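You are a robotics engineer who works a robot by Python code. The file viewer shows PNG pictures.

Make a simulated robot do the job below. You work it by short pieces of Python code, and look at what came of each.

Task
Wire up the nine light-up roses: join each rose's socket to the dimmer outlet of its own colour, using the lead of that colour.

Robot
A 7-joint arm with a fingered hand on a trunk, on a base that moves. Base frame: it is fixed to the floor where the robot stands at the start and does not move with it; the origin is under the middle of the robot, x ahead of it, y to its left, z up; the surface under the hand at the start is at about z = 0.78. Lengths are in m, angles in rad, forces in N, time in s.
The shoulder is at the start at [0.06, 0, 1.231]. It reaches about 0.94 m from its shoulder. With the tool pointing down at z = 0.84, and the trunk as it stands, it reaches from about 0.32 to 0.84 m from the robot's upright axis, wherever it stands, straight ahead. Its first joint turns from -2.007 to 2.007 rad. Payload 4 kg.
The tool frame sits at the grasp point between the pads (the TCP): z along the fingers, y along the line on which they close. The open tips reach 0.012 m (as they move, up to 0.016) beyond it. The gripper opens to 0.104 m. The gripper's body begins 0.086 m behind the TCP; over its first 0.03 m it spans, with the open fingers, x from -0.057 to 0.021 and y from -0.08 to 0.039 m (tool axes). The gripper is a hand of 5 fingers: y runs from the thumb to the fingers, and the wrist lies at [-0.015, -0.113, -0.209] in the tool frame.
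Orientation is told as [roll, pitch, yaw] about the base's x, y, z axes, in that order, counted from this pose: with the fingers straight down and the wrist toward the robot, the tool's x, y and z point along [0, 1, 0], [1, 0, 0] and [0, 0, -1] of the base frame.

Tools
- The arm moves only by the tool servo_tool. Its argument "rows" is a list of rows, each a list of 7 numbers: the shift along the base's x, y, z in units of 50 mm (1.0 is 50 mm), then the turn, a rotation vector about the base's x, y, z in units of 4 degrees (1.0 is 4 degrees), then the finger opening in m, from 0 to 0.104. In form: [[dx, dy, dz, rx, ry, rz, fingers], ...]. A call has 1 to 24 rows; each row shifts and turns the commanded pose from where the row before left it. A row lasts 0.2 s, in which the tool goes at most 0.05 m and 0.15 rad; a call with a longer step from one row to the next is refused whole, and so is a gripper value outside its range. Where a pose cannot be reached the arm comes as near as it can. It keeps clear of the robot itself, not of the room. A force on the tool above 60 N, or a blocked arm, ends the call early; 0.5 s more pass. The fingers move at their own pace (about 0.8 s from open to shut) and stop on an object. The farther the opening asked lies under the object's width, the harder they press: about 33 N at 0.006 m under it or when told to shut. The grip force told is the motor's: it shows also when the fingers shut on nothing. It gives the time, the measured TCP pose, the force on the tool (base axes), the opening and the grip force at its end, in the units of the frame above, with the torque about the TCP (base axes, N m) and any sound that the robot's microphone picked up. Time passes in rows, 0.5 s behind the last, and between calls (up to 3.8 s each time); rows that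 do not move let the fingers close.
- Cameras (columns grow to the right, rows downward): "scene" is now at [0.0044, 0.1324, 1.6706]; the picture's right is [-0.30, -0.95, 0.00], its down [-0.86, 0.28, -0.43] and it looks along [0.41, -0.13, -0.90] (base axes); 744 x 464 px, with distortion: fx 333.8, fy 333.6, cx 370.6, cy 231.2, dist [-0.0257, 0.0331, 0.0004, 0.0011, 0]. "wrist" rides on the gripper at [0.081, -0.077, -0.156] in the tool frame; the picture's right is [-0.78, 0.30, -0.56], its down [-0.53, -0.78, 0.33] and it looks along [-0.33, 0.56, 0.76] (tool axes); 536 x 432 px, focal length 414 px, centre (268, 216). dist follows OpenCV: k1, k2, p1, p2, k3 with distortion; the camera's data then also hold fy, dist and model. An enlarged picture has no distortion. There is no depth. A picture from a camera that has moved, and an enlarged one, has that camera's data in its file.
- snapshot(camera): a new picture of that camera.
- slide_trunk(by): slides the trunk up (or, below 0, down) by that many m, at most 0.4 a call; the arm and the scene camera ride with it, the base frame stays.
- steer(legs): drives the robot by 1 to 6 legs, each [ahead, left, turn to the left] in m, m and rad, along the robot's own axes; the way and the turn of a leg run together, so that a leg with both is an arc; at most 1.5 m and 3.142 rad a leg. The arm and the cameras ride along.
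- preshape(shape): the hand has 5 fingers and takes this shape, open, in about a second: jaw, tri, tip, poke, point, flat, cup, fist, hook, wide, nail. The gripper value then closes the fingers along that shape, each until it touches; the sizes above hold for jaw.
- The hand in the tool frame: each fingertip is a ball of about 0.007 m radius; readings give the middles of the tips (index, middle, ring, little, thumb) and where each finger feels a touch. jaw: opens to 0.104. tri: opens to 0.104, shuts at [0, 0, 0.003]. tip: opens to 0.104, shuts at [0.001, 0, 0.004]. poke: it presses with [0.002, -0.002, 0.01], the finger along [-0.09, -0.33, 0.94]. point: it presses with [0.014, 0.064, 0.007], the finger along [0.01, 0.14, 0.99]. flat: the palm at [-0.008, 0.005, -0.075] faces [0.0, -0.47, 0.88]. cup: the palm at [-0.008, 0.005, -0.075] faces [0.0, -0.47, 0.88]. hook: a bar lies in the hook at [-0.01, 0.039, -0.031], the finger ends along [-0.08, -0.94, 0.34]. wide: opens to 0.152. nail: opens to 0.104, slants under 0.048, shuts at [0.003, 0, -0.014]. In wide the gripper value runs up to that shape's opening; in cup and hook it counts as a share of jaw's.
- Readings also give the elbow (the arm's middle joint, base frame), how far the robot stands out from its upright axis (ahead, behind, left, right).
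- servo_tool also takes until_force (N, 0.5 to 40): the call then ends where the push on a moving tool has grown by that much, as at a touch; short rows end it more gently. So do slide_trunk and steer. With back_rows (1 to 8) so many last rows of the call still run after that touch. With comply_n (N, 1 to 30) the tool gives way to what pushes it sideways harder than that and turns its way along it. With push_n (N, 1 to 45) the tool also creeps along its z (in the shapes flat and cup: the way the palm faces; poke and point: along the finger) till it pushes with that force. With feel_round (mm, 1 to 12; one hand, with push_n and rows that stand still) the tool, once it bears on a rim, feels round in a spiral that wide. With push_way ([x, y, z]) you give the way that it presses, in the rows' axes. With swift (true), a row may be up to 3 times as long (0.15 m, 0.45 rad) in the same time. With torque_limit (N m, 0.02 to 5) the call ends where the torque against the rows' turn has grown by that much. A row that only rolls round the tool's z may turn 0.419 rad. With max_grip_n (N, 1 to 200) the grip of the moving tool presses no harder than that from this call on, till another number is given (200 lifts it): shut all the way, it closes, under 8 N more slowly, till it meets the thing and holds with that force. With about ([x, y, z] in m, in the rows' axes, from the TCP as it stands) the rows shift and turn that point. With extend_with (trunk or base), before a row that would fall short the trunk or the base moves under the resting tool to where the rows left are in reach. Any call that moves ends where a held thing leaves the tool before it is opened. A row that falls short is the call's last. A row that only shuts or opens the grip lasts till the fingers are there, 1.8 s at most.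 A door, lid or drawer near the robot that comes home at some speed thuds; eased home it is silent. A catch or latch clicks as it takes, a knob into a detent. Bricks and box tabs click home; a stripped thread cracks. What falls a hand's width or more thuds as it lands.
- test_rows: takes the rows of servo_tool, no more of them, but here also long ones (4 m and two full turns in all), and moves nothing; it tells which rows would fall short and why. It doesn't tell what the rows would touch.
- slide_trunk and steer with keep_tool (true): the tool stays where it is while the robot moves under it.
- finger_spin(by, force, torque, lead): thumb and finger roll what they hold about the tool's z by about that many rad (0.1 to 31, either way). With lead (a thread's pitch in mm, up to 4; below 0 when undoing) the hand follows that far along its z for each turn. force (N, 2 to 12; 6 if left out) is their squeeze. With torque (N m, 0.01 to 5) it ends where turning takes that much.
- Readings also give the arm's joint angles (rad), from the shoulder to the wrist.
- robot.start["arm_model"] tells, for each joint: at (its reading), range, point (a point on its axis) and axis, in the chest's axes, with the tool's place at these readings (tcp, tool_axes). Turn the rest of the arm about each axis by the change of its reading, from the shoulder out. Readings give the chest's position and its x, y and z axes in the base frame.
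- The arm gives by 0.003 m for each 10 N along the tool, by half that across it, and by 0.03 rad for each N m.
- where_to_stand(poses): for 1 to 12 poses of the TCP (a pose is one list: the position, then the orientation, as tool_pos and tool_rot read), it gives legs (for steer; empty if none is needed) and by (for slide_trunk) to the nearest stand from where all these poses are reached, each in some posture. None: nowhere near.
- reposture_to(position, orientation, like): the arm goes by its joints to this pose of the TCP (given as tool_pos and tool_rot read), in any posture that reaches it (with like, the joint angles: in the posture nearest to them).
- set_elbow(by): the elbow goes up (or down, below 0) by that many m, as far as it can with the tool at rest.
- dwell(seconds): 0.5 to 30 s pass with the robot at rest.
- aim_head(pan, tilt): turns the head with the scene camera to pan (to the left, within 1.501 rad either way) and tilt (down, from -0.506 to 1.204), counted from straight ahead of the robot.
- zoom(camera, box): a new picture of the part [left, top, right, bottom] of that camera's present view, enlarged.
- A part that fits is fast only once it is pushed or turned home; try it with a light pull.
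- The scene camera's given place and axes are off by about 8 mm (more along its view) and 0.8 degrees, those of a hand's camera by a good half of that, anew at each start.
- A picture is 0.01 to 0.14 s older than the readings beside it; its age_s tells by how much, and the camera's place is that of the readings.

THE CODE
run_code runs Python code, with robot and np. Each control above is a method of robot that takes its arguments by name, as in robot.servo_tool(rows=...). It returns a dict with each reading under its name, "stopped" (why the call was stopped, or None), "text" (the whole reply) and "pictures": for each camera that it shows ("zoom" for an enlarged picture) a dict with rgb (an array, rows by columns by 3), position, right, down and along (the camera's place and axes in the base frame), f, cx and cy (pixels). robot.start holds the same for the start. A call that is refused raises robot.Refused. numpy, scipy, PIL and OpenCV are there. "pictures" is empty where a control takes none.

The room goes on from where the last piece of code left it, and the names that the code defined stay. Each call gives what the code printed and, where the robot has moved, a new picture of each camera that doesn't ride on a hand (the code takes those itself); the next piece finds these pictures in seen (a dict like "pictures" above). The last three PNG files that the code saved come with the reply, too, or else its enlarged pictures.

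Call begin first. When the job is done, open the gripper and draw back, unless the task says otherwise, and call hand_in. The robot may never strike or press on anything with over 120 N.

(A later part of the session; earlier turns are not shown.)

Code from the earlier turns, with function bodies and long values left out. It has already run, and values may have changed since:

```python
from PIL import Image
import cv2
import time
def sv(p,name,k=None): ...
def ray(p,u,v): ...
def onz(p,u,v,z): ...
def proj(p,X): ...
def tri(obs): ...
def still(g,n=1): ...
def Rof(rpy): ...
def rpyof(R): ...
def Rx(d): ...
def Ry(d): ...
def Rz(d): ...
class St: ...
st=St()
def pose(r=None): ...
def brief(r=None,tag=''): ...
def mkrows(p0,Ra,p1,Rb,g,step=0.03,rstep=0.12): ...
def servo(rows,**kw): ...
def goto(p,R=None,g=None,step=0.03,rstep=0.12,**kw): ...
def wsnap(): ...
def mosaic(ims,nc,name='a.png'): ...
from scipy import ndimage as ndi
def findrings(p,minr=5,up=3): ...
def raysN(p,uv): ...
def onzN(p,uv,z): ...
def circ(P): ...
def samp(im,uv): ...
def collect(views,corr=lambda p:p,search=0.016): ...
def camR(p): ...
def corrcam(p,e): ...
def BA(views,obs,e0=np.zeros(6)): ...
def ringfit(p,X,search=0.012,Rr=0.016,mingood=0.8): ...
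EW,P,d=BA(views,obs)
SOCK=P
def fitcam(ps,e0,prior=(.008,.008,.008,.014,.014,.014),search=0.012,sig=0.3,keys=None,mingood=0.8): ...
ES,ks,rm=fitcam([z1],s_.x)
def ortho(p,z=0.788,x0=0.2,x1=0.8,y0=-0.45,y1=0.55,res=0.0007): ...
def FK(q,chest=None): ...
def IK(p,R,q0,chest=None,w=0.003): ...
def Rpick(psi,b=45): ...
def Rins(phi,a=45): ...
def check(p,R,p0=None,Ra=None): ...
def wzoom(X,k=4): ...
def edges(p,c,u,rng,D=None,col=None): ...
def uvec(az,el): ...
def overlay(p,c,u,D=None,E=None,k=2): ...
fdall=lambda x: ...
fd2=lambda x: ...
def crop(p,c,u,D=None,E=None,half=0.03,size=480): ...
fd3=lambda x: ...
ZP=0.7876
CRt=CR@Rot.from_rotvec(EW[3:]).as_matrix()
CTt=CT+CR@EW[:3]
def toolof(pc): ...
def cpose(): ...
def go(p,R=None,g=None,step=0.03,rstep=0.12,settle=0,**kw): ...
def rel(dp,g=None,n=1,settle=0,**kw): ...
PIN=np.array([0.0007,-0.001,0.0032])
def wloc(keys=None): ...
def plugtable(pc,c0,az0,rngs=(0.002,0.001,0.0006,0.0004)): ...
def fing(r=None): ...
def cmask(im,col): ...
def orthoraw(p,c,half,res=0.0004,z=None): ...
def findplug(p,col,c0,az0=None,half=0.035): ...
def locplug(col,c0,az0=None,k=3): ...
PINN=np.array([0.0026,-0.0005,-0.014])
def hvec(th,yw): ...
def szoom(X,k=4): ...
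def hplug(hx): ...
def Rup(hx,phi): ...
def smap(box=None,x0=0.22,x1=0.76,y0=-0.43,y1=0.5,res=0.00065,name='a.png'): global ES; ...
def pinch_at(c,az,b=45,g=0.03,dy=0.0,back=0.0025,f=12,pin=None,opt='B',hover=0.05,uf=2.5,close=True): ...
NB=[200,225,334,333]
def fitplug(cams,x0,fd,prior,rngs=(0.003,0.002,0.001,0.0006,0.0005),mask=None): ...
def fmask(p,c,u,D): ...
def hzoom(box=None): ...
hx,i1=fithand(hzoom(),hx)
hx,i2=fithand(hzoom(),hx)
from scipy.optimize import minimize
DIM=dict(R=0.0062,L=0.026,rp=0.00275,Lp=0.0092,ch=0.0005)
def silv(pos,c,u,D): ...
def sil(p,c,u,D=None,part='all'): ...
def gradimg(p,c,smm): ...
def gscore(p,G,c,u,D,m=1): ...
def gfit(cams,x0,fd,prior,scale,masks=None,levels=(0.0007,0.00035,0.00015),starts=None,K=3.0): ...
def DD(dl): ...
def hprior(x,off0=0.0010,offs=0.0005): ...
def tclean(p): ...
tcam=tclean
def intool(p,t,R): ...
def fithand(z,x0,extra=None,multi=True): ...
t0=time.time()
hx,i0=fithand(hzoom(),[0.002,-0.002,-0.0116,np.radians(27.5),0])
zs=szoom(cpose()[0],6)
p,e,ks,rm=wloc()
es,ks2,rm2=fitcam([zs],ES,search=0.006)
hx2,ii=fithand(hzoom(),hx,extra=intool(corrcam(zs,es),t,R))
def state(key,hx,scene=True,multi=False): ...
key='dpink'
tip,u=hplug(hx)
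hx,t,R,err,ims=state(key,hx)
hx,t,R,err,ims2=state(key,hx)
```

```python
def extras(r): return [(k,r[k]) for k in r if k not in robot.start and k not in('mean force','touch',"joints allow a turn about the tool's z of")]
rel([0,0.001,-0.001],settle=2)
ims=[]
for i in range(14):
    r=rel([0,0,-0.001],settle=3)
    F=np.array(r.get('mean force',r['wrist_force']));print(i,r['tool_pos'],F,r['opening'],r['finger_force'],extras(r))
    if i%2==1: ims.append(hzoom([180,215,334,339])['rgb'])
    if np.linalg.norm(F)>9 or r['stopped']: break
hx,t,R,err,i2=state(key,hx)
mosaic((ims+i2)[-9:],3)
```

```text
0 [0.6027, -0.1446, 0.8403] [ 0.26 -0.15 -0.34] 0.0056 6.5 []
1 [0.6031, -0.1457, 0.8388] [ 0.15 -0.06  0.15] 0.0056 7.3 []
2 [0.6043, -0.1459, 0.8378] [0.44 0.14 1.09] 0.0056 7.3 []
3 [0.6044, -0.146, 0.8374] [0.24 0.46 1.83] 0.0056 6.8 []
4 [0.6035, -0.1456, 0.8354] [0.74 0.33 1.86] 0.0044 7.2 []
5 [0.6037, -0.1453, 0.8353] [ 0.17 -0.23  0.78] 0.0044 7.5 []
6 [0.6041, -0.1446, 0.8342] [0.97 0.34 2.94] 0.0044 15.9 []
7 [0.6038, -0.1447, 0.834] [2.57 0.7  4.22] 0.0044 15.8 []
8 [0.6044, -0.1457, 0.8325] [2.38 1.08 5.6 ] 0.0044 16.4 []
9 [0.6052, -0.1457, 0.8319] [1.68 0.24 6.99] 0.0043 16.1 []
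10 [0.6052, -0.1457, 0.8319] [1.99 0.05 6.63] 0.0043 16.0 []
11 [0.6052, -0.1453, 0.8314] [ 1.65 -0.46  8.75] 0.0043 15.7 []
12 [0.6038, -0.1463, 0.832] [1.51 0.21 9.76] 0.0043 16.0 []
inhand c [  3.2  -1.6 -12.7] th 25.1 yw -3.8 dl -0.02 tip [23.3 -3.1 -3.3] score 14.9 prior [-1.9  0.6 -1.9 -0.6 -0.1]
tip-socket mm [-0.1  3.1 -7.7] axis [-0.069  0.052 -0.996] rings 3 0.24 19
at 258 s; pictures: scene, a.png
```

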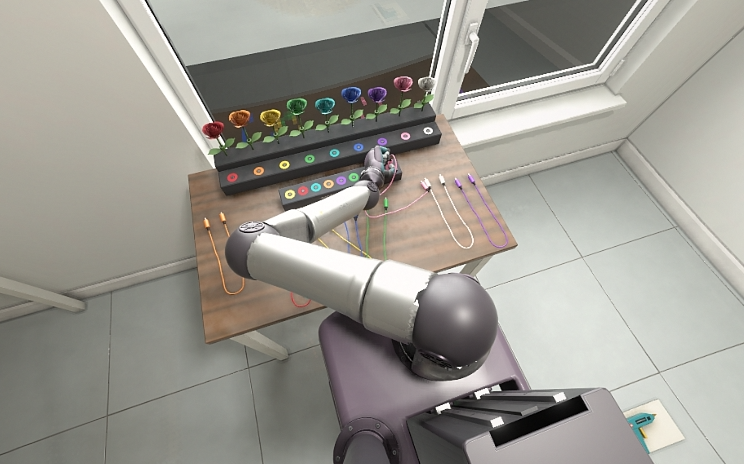

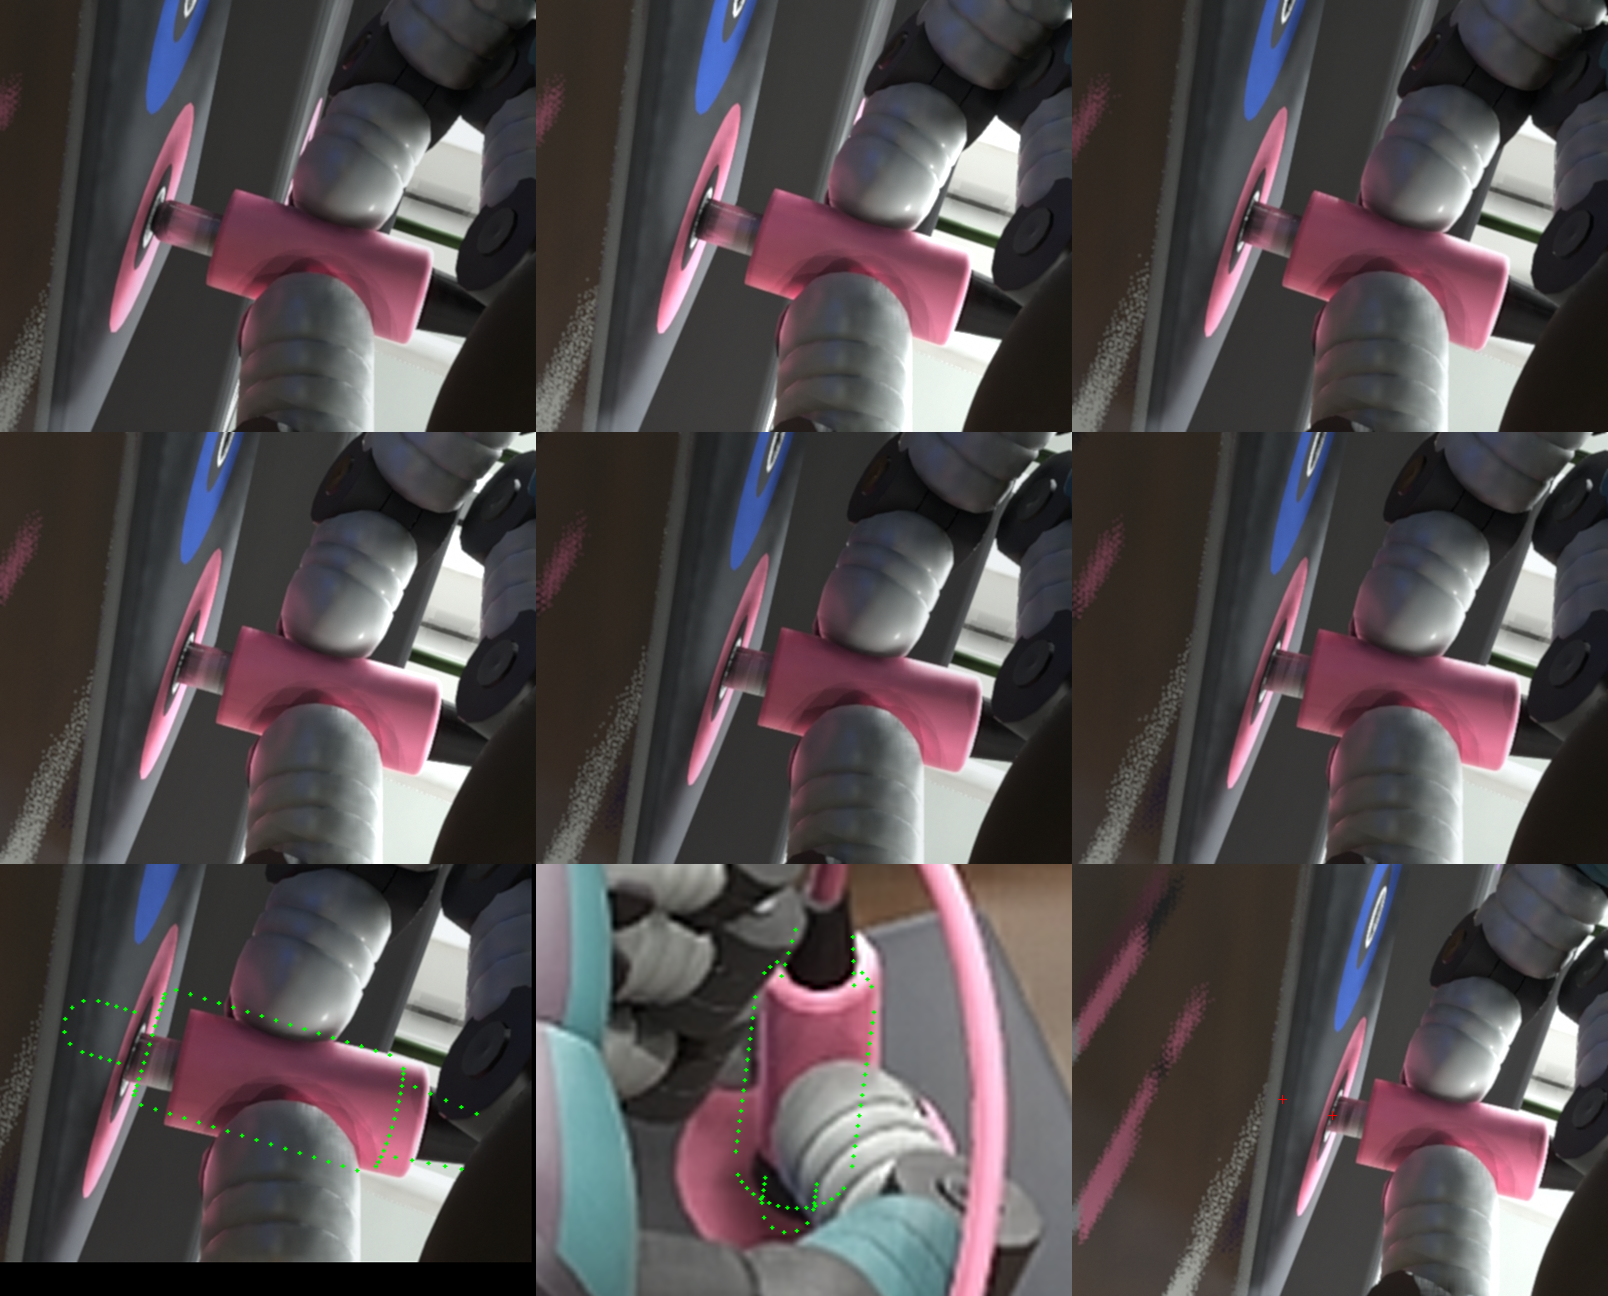

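```python
servo(still(0.0,3),max_grip_n=26);fing()
ims=[];F=np.array(st.r['mean force'])
for i in range(10):
    lat=np.clip(F[:2]*0.0002,-0.0005,0.0005)
    r=rel([lat[0],lat[1],-0.0008],settle=3)
    F=np.array(r.get('mean force',r['wrist_force']));print(i,r['tool_pos'],F,r['opening'],r['finger_force'],extras(r))
    ims.append(hzoom([180,215,334,339])['rgb'])
    if np.linalg.norm(F)>17 or r['stopped'] or extras(r): break
fing();mosaic(ims[-6:],3)
```

```text
op 0.0038 gf 25.9 idx [0.004, 0.009, -0.0117] th [0.0005, -0.0119, -0.015] touch [[0.0022, 0.0033, -0.0094], None, None, None, [0.0019, -0.0073, -0.0094]]
0 [0.6035, -0.1453, 0.8322] [-0.7  -0.01 10.16] 0.0038 25.8 []
1 [0.6037, -0.1467, 0.8297] [-1.26  0.03 11.74] 0.0038 26.2 []
2 [0.6035, -0.147, 0.8275] [0.   0.41 8.46] 0.0036 25.9 [('heard', 'snap')]
op 0.0036 gf 25.9 idx [0.004, 0.009, -0.0117] th [0.0007, -0.0115, -0.0156] touch [[0.0031, 0.0044, -0.0089], None, None, None, [0.0036, -0.007, -0.0099]]
at 261 s; pictures: scene, a.png
```

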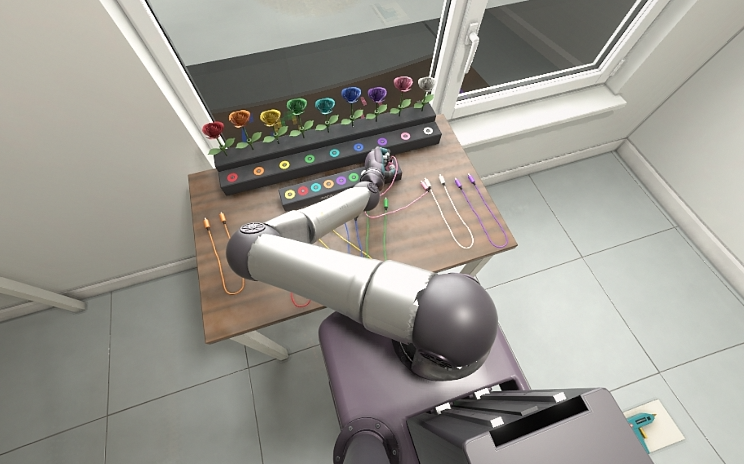

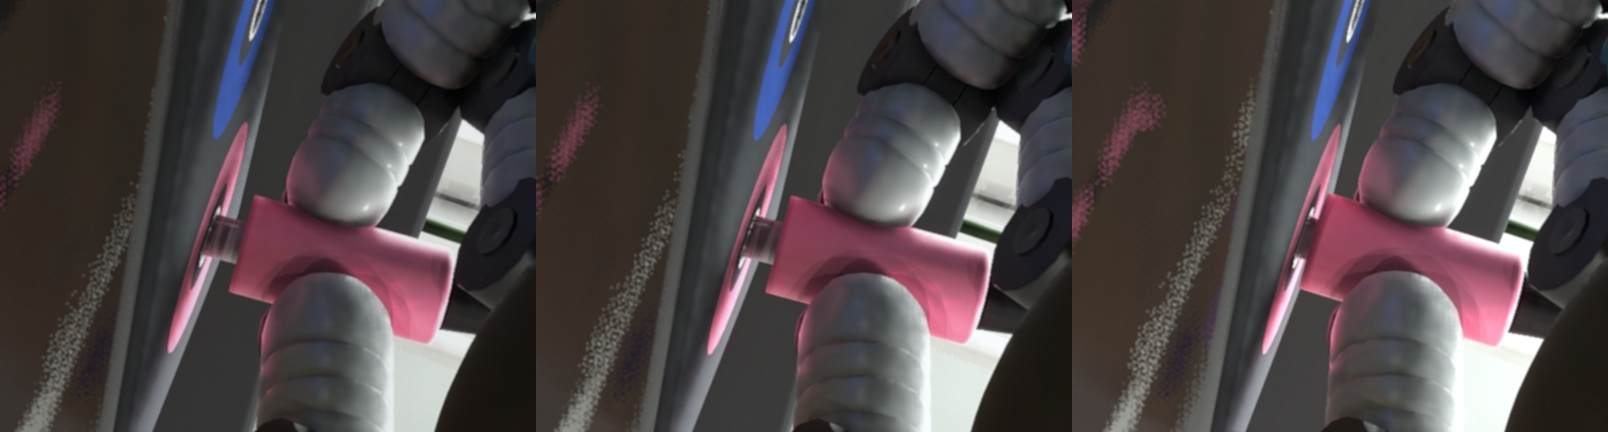

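```python
ims=[]
for i in range(5):
    r=rel([0,0,-0.0007],settle=3)
    F=np.array(r.get('mean force',r['wrist_force']));print(i,r['tool_pos'],F,r['opening'],r['finger_force'],extras(r))
    if F[2]>13: break
ims.append(hzoom([180,215,334,339])['rgb']);fing()
for i in range(10):
    r=rel([0,0,0.001],settle=3)
    F=np.array(r.get('mean force',r['wrist_force']));print(i,r['tool_pos'],F,r['opening'],r['finger_force'],extras(r))
    if F[2]<-2.0: break
ims.append(hzoom([180,215,334,339])['rgb'])
rel([0,0,-0.001],settle=1)
servo(still(0.024,4));fing();ims.append(hzoom([180,215,334,339])['rgb'])
t,R=cpose();h=R@np.array([0,0,-1.]);h[2]=0;h/=np.linalg.norm(h)
r=rel(h*0.035+[0,0,0.012],n=5,until_force=3);brief();ims.append(wsnap()[0]['rgb']);ims.append(wzoom(SOCK[key]+[0,0,0.012],4)['rgb'])
mosaic(ims,3);sv(szoom(SOCK[key]+[-0.04,0,0],4),'b.png')
```

```text
0 [0.6035, -0.147, 0.8275] [0.33 0.3  7.59] 0.0036 26.5 []
1 [0.6028, -0.1459, 0.8268] [ 0.41 -0.31  7.87] 0.0036 26.7 []
2 [0.603, -0.1459, 0.8263] [-1.27  0.05  9.06] 0.0036 26.0 []
3 [0.6038, -0.1451, 0.8257] [ 0.04 -0.26  9.87] 0.0036 26.0 []
4 [0.6039, -0.1451, 0.8256] [-1.74  0.02 12.74] 0.0036 26.1 []
op 0.0036 gf 26.1 idx [0.0039, 0.0096, -0.0135] th [0.0007, -0.0115, -0.0156] touch [[0.0031, 0.0036, -0.0092], None, None, None, [0.0034, -0.0061, -0.0102]]
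0 [0.6039, -0.1451, 0.8256] [-1.86 -0.21 12.3 ] 0.0036 26.0 []
1 [0.6039, -0.1452, 0.8257] [-1.49  1.89  8.26] 0.0036 25.5 []
2 [0.6039, -0.1451, 0.8255] [-1.58  1.72  7.47] 0.0036 26.0 []
3 [0.6039, -0.145, 0.8255] [-1.6   1.16  4.78] 0.003 25.5 []
4 [0.6036, -0.1453, 0.826] [ 1.35  1.43 -0.59] 0.0029 25.7 []
5 [0.6037, -0.1453, 0.8261] [ 0.11  1.97 -2.02] 0.0024 25.9 []
op 0.0246 gf 0.1 idx [0.0023, 0.019, -0.0139] th [0.0019, -0.0202, -0.0151] touch None
 t 275.9 p [0.594, -0.1113, 0.8384] rot [-1.068, -0.009, 0.26] F [0.8, -0.3, 0.3] op 0.0246 gf 0.1 q [-0.923, 1.843, -0.955, 1.674, 0.784, -0.354, -0.225]
at 276 s; pictures: scene, a.png, b.png
```

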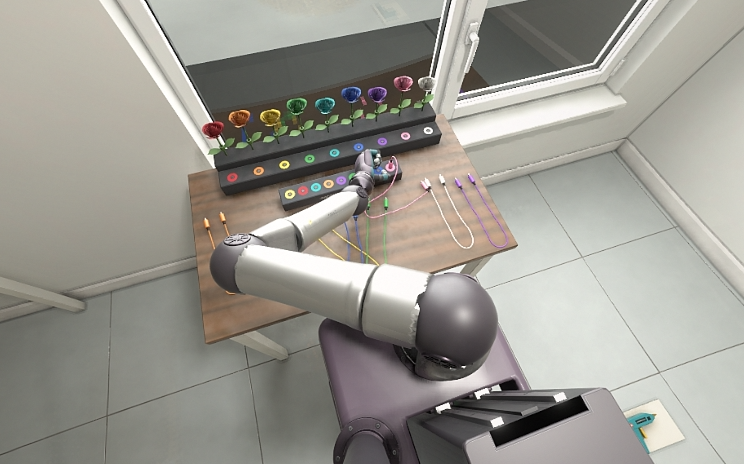

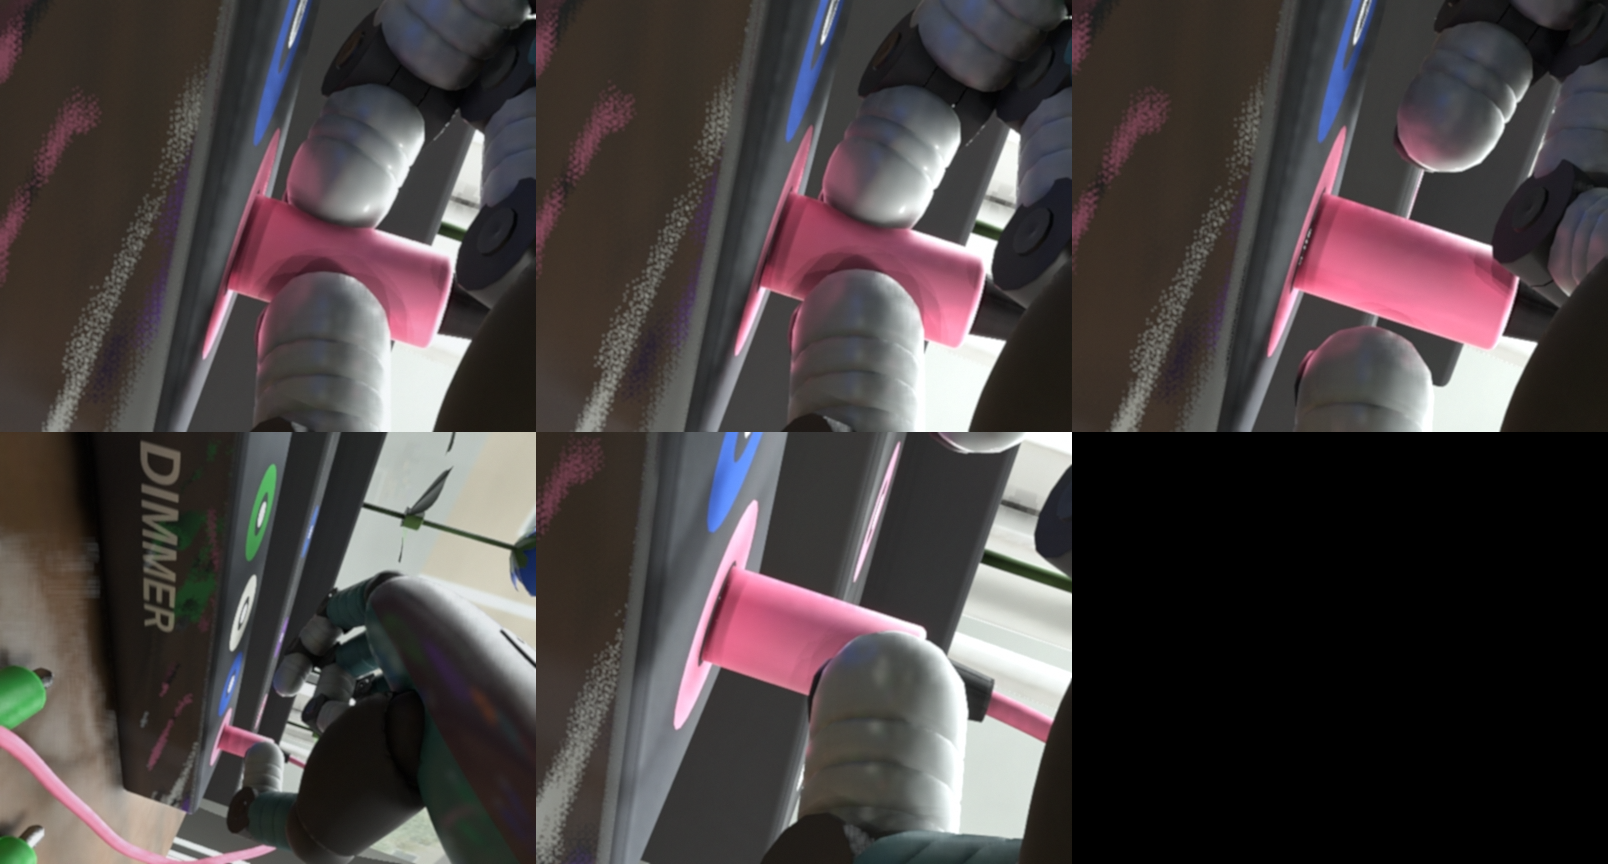

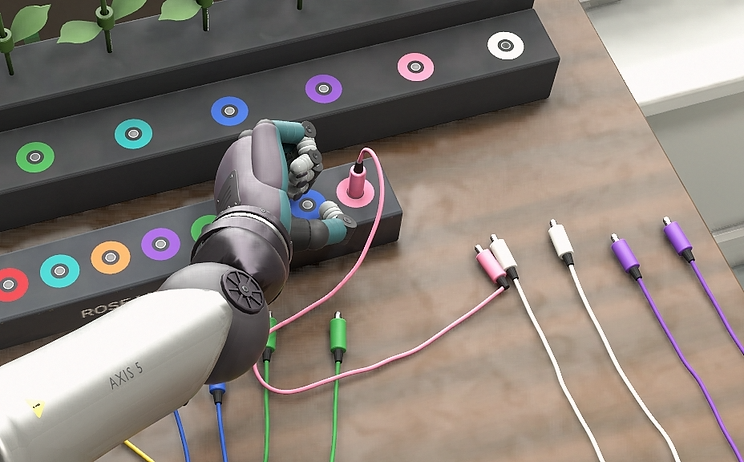

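```python
DONE=['dpink']
r=rel([-0.01,0.01,0.09],n=5);brief()
go([0.50,-0.20,0.92],Rpick(0,10));st.r=robot.preshape(shape='tip');servo(still(0.04,3),max_grip_n=10)
go([0.47,-0.24,0.87],Rpick(0,10),settle=1);brief()
p,e,ks,rm=wloc();pc=corrcam(p,e);zc=corrcam(wzoom([0.515,-0.23,ZP],2.5),e)
Image.fromarray(ortho(zc,ZP,0.44,0.58,-0.32,-0.15,0.0002)).save('a.png');sv(p,'b.png')
smap(name='c.png');
```

```text
t 277.4 p [0.5855, -0.1034, 0.9277] rot [-1.068, -0.009, 0.26] F [0.6, 0.2, -0.1] op 0.0246 gf 0.0 q [-0.941, 1.569, -0.969, 1.873, 0.578, -0.393, -0.232] 
 t 286.2 p [0.4683, -0.2401, 0.8708] rot [0.177, 0.004, -1.579] F [-0.5, -0.3, 0.0] op 0.039 gf 0.1 q [-0.487, 1.482, -1.002, 1.888, 1.773, 0.342, 0.148]
at 286 s; pictures: scene, a.png, b.png, c.png
```

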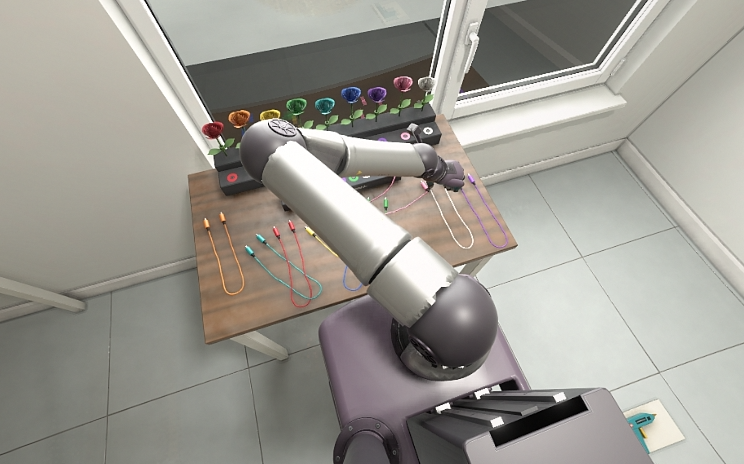

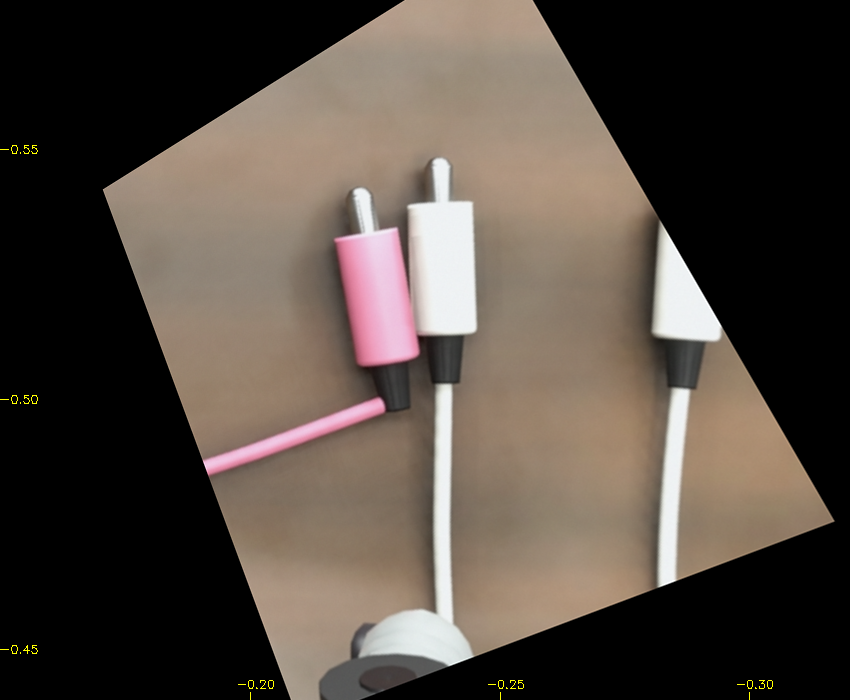

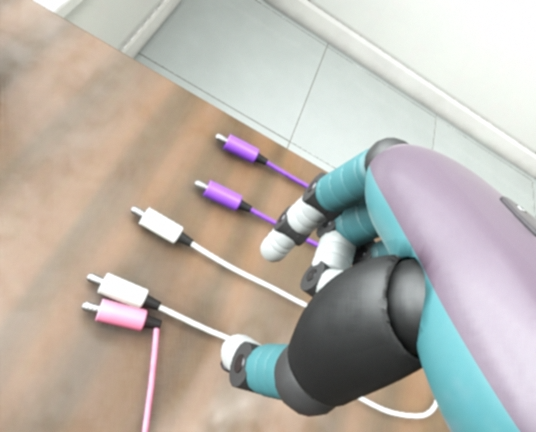

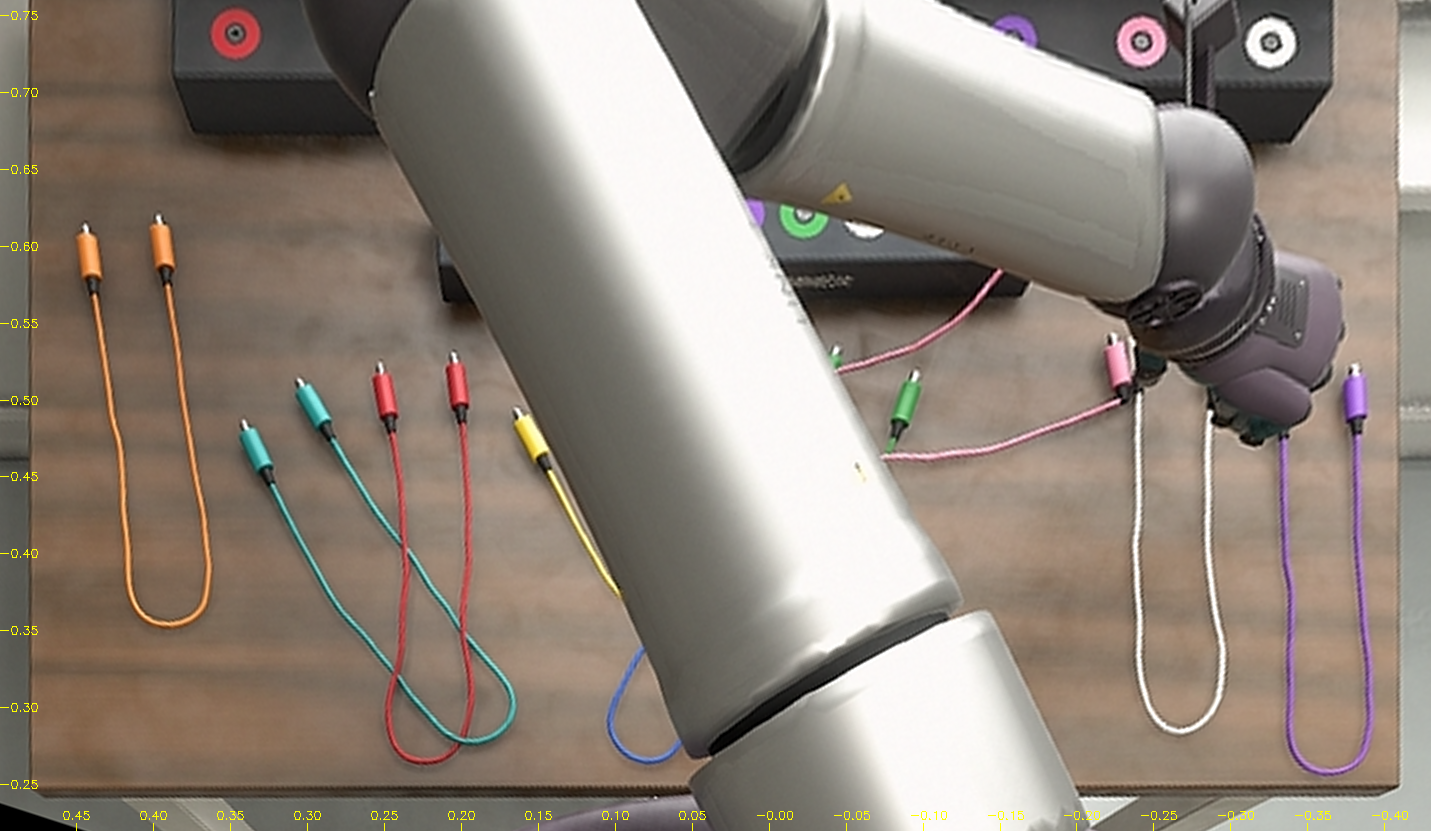

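```python
Rp=Rpick(4,10);servo(still(0.05,3));fing()
ix=np.array(st.r['fingertips'][0]);tg=np.array([0.523,-0.2315,0.81])-Rp@ix
go(tg+[0,0,0.02],Rp);go(tg,Rp,settle=1)
r=rel([0,0,-0.018],n=9,until_force=1.5);fing();t,R=cpose();print(t+R@ix)
i0=wzoom([0.523,-0.225,ZP],3)['rgb']
zz=(t+R@ix)[2]
r=rel([0,0.014,0.7915-zz],n=7,until_force=5);fing();t,R=cpose();print(t+R@ix,r['stopped'])
i1=wzoom([0.523,-0.225,ZP],3)['rgb']
mosaic([i0,i1],2)
```

```text
op 0.0475 gf 0.0 idx [-0.0002, 0.0322, 0.0043] th [0.0002, -0.0337, 0.0029] touch None
op 0.0498 gf 0.2 idx [-0.001, 0.0332, 0.0041] th [0.0002, -0.0337, 0.0029] touch [[-0.0006, 0.0289, 0.0088], None, None, None, None]
[ 0.5223 -0.2326  0.7964]
op 0.0496 gf 0.1 idx [0.0002, 0.0313, 0.0041] th [0.0002, -0.0337, 0.0029] touch [[-0.0005, 0.0281, 0.007], None, None, None, None]
[ 0.5218 -0.2244  0.7946] stopped in row 7: the force on the tool changed by as much as was asked; the commanded pose now lies on the row's line, as far along as the tool got
at 294 s; pictures: scene, a.png
```

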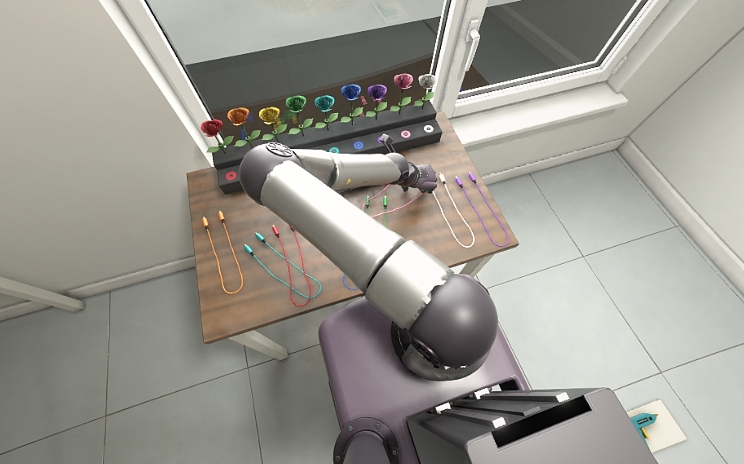

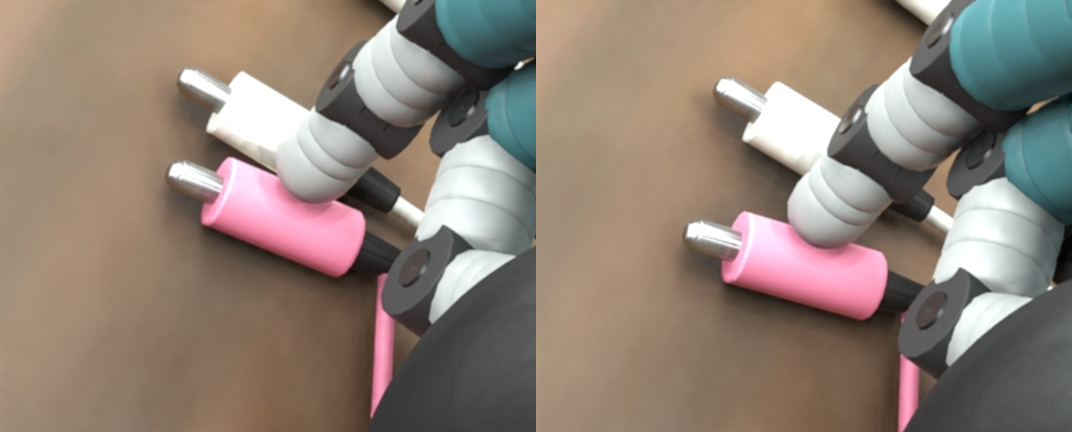

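```python
def plugtable(pc,c0,az0,rngs=None,mask=None):
    x0=np.array([c0[0],c0[1],az0,0.0]);u=uvec(az0,0)
    x,sc=gfit([pc],x0,lambda x:(np.array([x[0],x[1],ZP]),uvec(x[2],0),DD(x[3])),lambda x:np.r_[(x[:3]-x0[:3])/[.004,.004,.2],x[3]/0.00015],[.0007,.0007,.04,.0001],levels=(0.001,0.0004,0.00015),starts=[x0,x0-np.r_[u[:2]*0.002,0,0],x0+np.r_[u[:2]*0.002,0,0]])
    return np.array([x[0],x[1],ZP]),x[2],round(sc,1)
rel([0,-0.002,0.015],n=2);rel([-0.02,-0.01,0.005],n=1,settle=2)
c,az,im=locplug('pink',[0.52,-0.215,ZP],0.2);cw,azw,imw=locplug('white',[0.526,-0.239,ZP],0)
mosaic([im,imw],2)
```

```text
plug pink [ 0.5188 -0.2136  0.7876] az 17.2 inl 40.0 seed [ 0.5176 -0.2147] 22.6 area 310 rings 0
plug white [ 0.5256 -0.2375  0.7876] az 1.9 inl 42.3 seed [ 0.5258 -0.2387] 3.3 area 347 rings 0
at 296 s; pictures: scene, a.png
```

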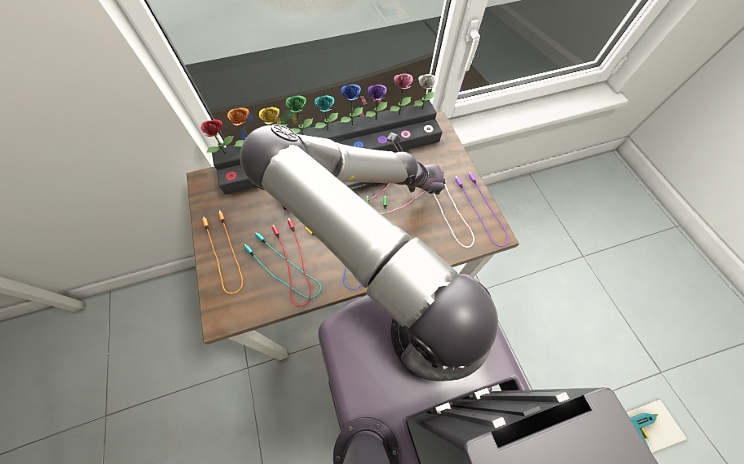

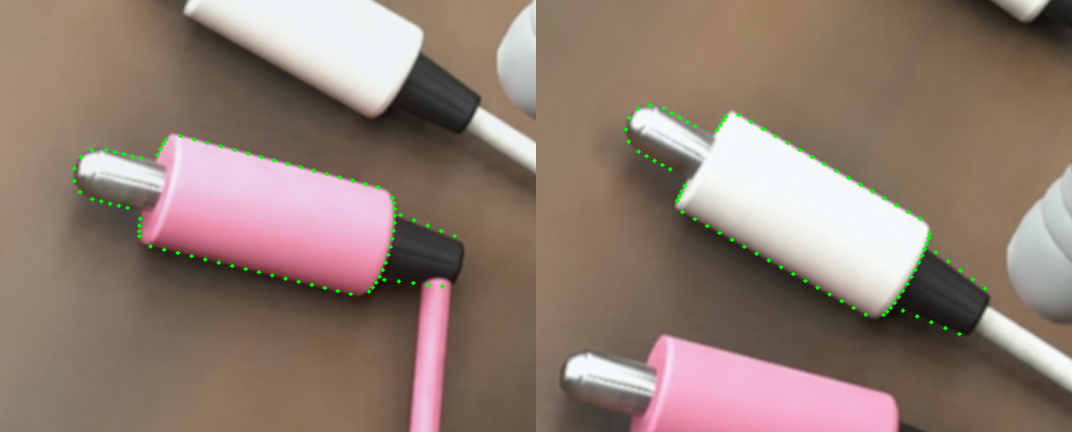

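```python
def place_tip(xy,az,b,lift=0.012,g=0.026):
    rel([0,0,lift],n=2)
    Rp=Rpick(np.degrees(az),b);tgt=np.array([xy[0],xy[1],ZP])-0.0025*uvec(az,0)-Rp@PIN
    r=go(tgt+[0,0,lift+0.002],Rp,step=0.012,rstep=0.08);fing()
    r=rel([0,0,-lift-0.002],n=7,until_force=1.5);servo(still(g,3));rel([0,0,0.035],n=3)
ok=pinch_at(c,az,b=10,g=0.024,dy=0.005,hover=0.025,f=7,back=0.0);print(ok)
if ok: place_tip([0.505,-0.165],0,10)
rel([-0.015,0,0.01],settle=1)
c,az,im=locplug('pink',[0.505,-0.165,ZP],0)
mosaic([im,wsnap()[0]['rgb']],2)
```

```text
down at [-0.3871  1.5098  1.4705] []
op 0.0229 gf 0.1 idx [0.0018, 0.0192, 0.0041] th [-0.0006, -0.0193, 0.0038] touch [None, None, None, None, [-0.0053, -0.0218, 0.0117]]
op 0.0073 gf 7.2 idx [0.0005, 0.0096, 0.0039] th [0.0006, -0.0124, 0.003] touch [[-0.0001, 0.0051, 0.0056], None, None, None, [0.0011, -0.0076, 0.0058]]
True
op 0.0075 gf 6.9 idx [0.0015, 0.0093, 0.0043] th [0.0006, -0.0124, 0.003] touch [[-0.0006, 0.0053, 0.0041], None, None, None, [0.0008, -0.0079, 0.0049]]
plug pink [ 0.5007 -0.1631  0.7876] az 4.5 inl 38.5 seed [ 0.5006 -0.1638] 4.8 area 345 rings 0
at 311 s; pictures: scene, a.png
```

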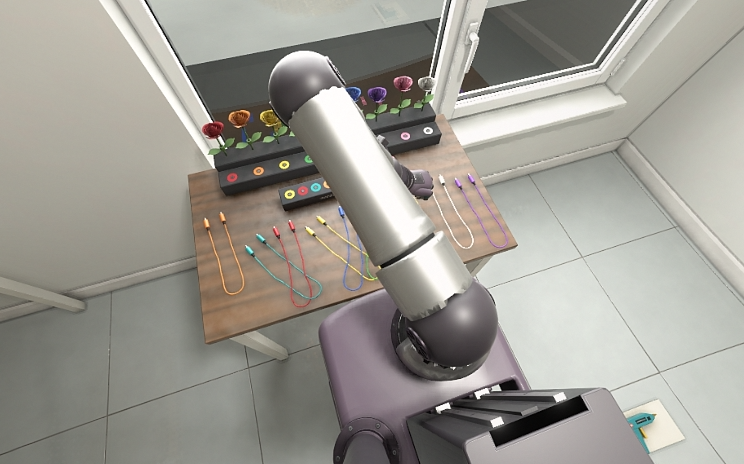

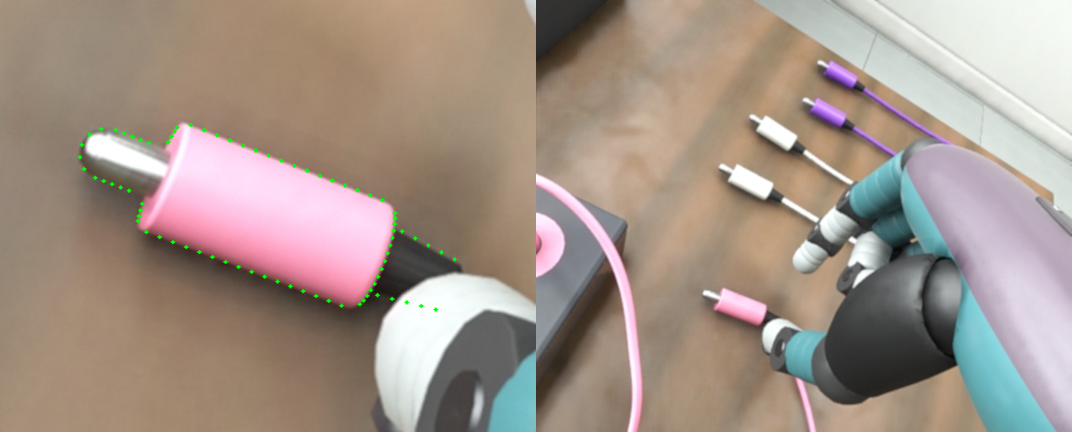

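```python
def shape(s,g):
    if st.r['shape']!=s: st.r=robot.preshape(shape=s)
    servo(still(g,4))
def nail_pick(col,c,az,g=0.022,back=0.0035,b=30,dy=0.0,reloc=True):
    ims=[]
    if reloc:
        u=uvec(az,0);nl=np.array([-u[1],u[0],0]);Rp=Rpick(np.degrees(az),b)
        go(c-Rp@PINN+[0,0,0.05]-0.012*u+0.02*nl,Rp,g=0.04,settle=1)
        c2,az2,im=locplug(col,c,az);ims.append(im)
        if c2 is None: return False,ims
        c,az=c2,az2
    ok=pinch_at(c,az,b=b,g=g,hover=0.03,pin=PINN,close=False,back=back,dy=dy,uf=2.0)
    ims.append(hzoom()['rgb'])
    if not ok: return False,ims
    servo(still(0.0,1),max_grip_n=5,push_n=3,push_way=[0,0,-1]);servo(still(0.0,2));servo(still(0.0,4),max_grip_n=12);fing()
    r=rel([0,0,0.024],n=4,settle=1);fing()
    if r['stopped'] or not r.get('touch'): print('LOST',r['stopped']);ims.append(hzoom()['rgb']);return False,ims
    st.th0=np.radians(b);st.hx,im=fithand(hzoom(),np.r_[PINN+back*hvec(st.th0,0)+[0,-0.0015,0.001],st.th0,0]);ims.append(im)
    return True,ims
rel([0,0,0.03]);shape('nail',0.04)
ok,ims=nail_pick('pink',c,az);print(ok);mosaic(ims,3)
```

```text
plug pink [ 0.5008 -0.1641  0.7876] az 4.6 inl 42.9 seed [ 0.5034 -0.1643] -0.4 area 299 rings 1
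down at [-0.4145  0.666   1.2597] []
op 0.0216 gf 0.1 idx [0.0028, 0.0178, -0.0127] th [0.0014, -0.0192, -0.0152] touch None
op 0.0065 gf 5.3 idx [0.0041, 0.0089, -0.0132] th [0.0033, -0.0129, -0.0151] touch [[0.0031, 0.0048, -0.0131], None, None, None, [0.0037, -0.008, -0.0119]]
op 0.0065 gf 5.0 idx [0.0041, 0.0089, -0.0132] th [0.0033, -0.0129, -0.0151] touch [[0.0029, 0.005, -0.0138], None, None, None, [0.0049, -0.0074, -0.0113]]
inhand c [  4.5  -1.7 -11.8] th 36.9 yw -6.8 dl -0.06 tip [22.1 -4.4  1.4] score 23.5 prior [-1.3  0.8 -3.4  0.8 -0.4]
True
at 326 s; pictures: scene, a.png
```

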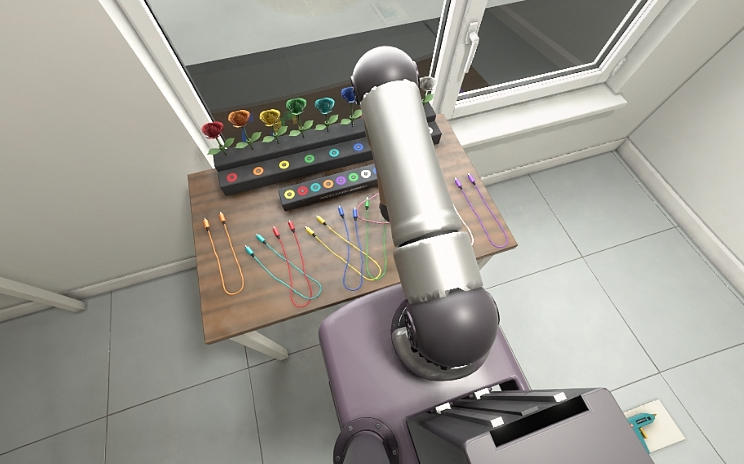

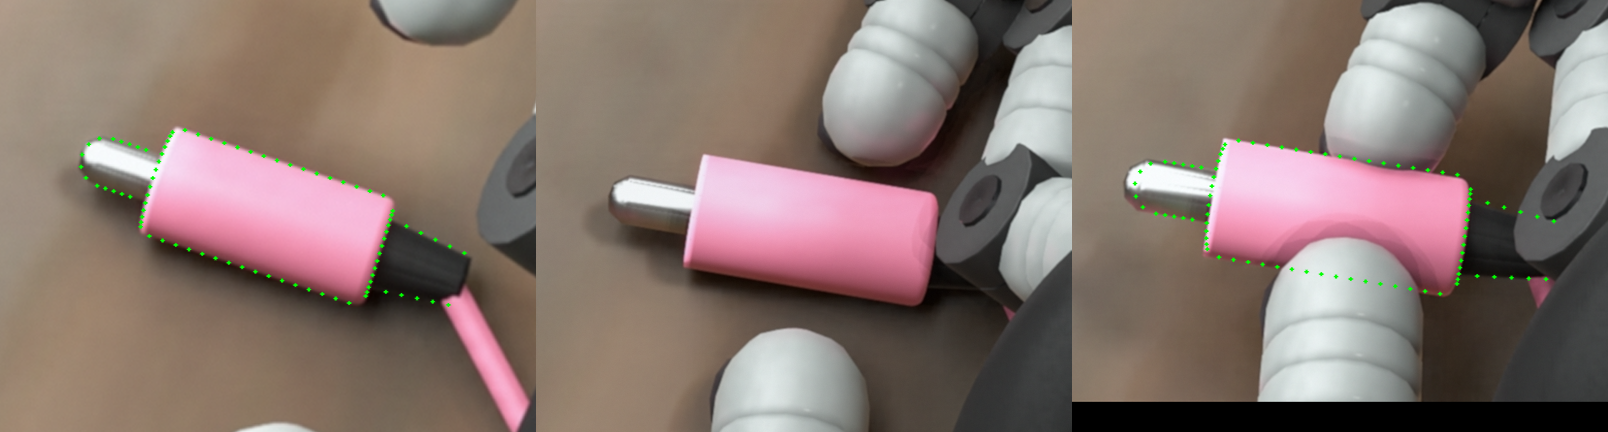

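```python
def lineup(c,az,b=30,back=0.0035,tries=3):
    for i in range(tries):
        p,e,ks,rm=wloc();t,R=toolof(corrcam(p,e));zc=corrcam(hzoom([195,220,344,340]),e)
        f=findplug(zc,st.col,c,az,half=0.03)
        seed=(f[0],f[1]) if f else (c,az)
        c,az,sc=plugtable(zc,*seed);u=uvec(az,0);nl=np.array([-u[1],u[0],0])
        haz=np.arctan2(R[0,1],-R[1,1]);d=c-back*u-(t+R@PINN);da=(az-haz+np.pi)%(2*np.pi)-np.pi
        im=crop(zc,c,u,half=0.03,size=536)[52:484]
        print('lineup: along',round(d@u*1000,1),'left',round(d@nl*1000,1),'yaw',round(np.degrees(da),1),'score',sc)
        if (abs(da)<np.radians(3.5) and abs(d@u)<0.0017 and abs(d@nl)<0.002) or i==tries-1 or sc<18: break
        Rp=Rpick(np.degrees(az),b);tgt=c-back*u-Rp@PINN;tgt[2]=t[2]+0.0025
        rel([0,0,0.0025]);go(tgt,Rp,step=0.004,rstep=0.06);rel([0,0,-0.006],n=3,until_force=2)
    return c,az,im,abs(da)<np.radians(6)
def nail_close(b=30,back=0.0035):
    servo(still(0.0,1),max_grip_n=5,push_n=3,push_way=[0,0,-1]);servo(still(0.0,2));servo(still(0.0,4),max_grip_n=12)
    r=rel([0,0,0.024],n=4,settle=1);fing()
    if r['stopped'] or not r.get('touch'): print('LOST',r['stopped']);return False,hzoom()['rgb']
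    st.th0=np.radians(b);st.hx,im=fithand(hzoom(),np.r_[PINN+back*hvec(st.th0,0)+[0,-0.0015,0.001],st.th0,0])
    return True,im
def hprior(x,off0=0.0012,offs=0.0005):
    ft=np.array(st.r['fingertips']);m=(ft[0]+ft[4])/2
    n=np.array([-np.sin(x[3]),0,np.cos(x[3])]);u=hvec(x[3],x[4]);q=x[:3]-((x[:3]-m)@u)*u
    return np.array([(q[1]-(m[1]+0.0007))/0.0006,((q-m)@n-off0)/offs,x[4]/0.07,(x[3]-st.th0)/0.09,x[5]/0.00015])
def nail_pick(col,c,az,g=0.022,back=0.0035,b=30,dy=0.0,reloc=True):
    ims=[];st.col=col
    if reloc:
        u=uvec(az,0);nl=np.array([-u[1],u[0],0]);Rp=Rpick(np.degrees(az),b)
        go(c-Rp@PINN+[0,0,0.05]-0.012*u+0.02*nl,Rp,g=0.04,settle=1)
        c2,az2,im=locplug(col,c,az);ims.append(im)
        if c2 is None: return False,ims
        c,az=c2,az2
    ok=pinch_at(c,az,b=b,g=g,hover=0.03,pin=PINN,close=False,back=back,dy=dy,uf=2.0)
    if not ok: ims.append(hzoom()['rgb']);return False,ims
    c,az,im,ok=lineup(c,az,b,back);ims.append(im)
    if not ok: return False,ims
    ok,im=nail_close(b,back);ims.append(im);return ok,ims
st.col='pink'
rel([0,0,-0.016],n=3);rel([0,0,-0.012],n=6,until_force=2);servo(still(0.023,4));fing()
c,az,im,ok=lineup(c,az+0.15);ims=[im]
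if ok: ok,im=nail_close();ims.append(im)
mosaic(ims,2)
```

```text
op 0.0229 gf 0.0 idx [0.0037, 0.0183, -0.0148] th [0.0036, -0.0197, -0.015] touch [None, None, None, None, [-0.002, -0.0229, -0.0072]]
lineup: along -1.6 left -2.6 yaw 15.8 score 42.3
lineup: along -2.1 left -5.8 yaw 1.6 score 38.3
lineup: along 0.2 left -4.5 yaw 2.3 score 48.3
op 0.0057 gf 12.3 idx [0.0036, 0.009, -0.0143] th [0.0019, -0.0132, -0.0146] touch [[0.0031, 0.0037, -0.0131], None, None, None, [0.0023, -0.0083, -0.0134]]
inhand c [  5.   -2.  -10.9] th 29.4 yw -5.5 dl 0.01 tip [24.2 -4.1 -0.1] score 29.7 prior [-0.5  1.6 -1.4 -0.1  0.1]
at 342 s; pictures: scene, a.png
```

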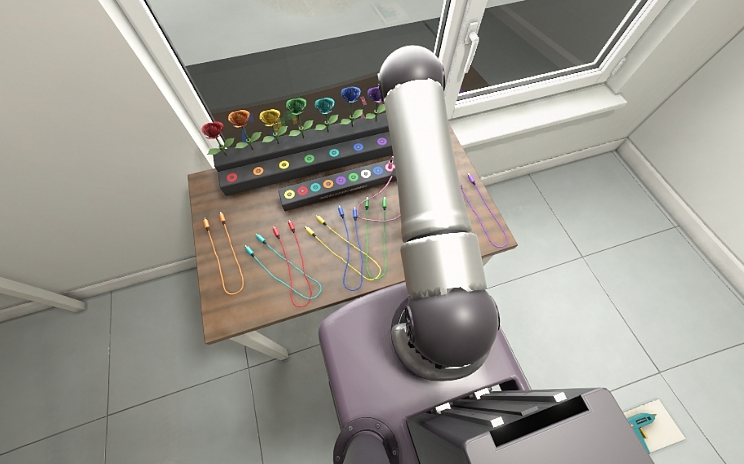

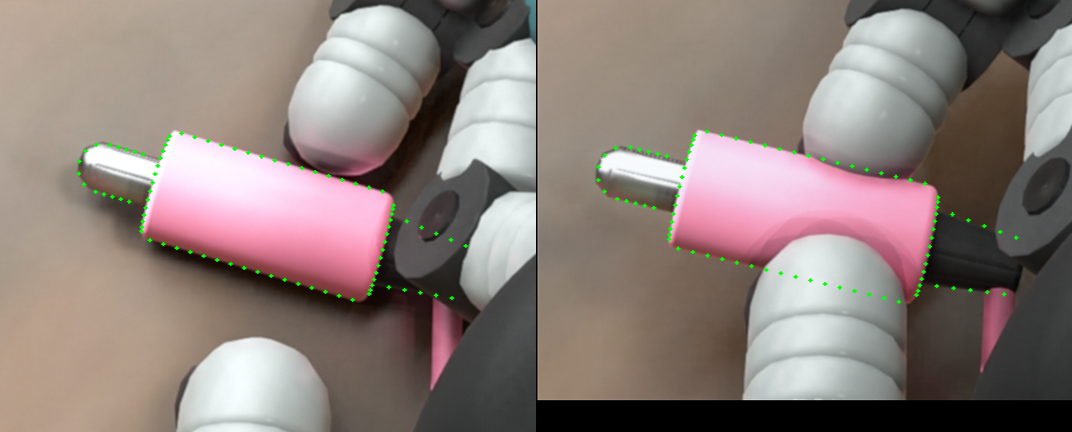

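```python
def path(wps,step=0.025,rstep=0.1,**kw):
    for p,R in wps:
        r=go(p,R,step=step,rstep=rstep,**kw)
        if r['stopped']: brief();return False
    return True
t,R=cpose()
check([0.56,-0.24,0.92],Rins(20,60))
ok=path([(t+[0,-0.02,0.09],None),([0.56,-0.24,0.92],Rins(20,60)),([0.62,-0.24,0.91],Rins(70,60))]);brief();fing()
servo(still(0,2))
st.hx,im=fithand(hzoom(),st.hx)
mosaic([im,wsnap()[0]['rgb']],2);sv(szoom([0.58,-0.2,0.85],3),'b.png');print(st.r['elbow'])
```

```text
every row is in reach
fingertips at the last pose, as now bent (base frame): [[0.564, -0.222, 0.924], [0.543, -0.196, 0.957], [0.542, -0.199, 0.975], [0.541, -0.2, 0.988], [0.543, -0.23, 0.926]]
 t 349.7 p [0.6202, -0.2412, 0.9095] rot [-1.041, 0.0, 1.22] F [-0.2, -1.2, -0.3] op 0.0046 gf 12.1 q [-0.099, 1.777, -1.171, 1.538, -0.295, -1.681, -0.155] 
op 0.0046 gf 12.1 idx [0.0043, 0.0078, -0.0135] th [0.0027, -0.0133, -0.015] touch [[0.0033, 0.0034, -0.011], None, None, None, [0.0024, -0.0072, -0.0121]]
inhand c [  5.4  -2.5 -11.4] th 31.9 yw 1.0 dl -0.16 tip [24.3 -2.1  0.3] score 24.4 prior [-0.8  0.4  0.2  0.4 -1.1]
[0.3994, 0.0364, 1.1628]
at 350 s; pictures: scene, a.png, b.png
```

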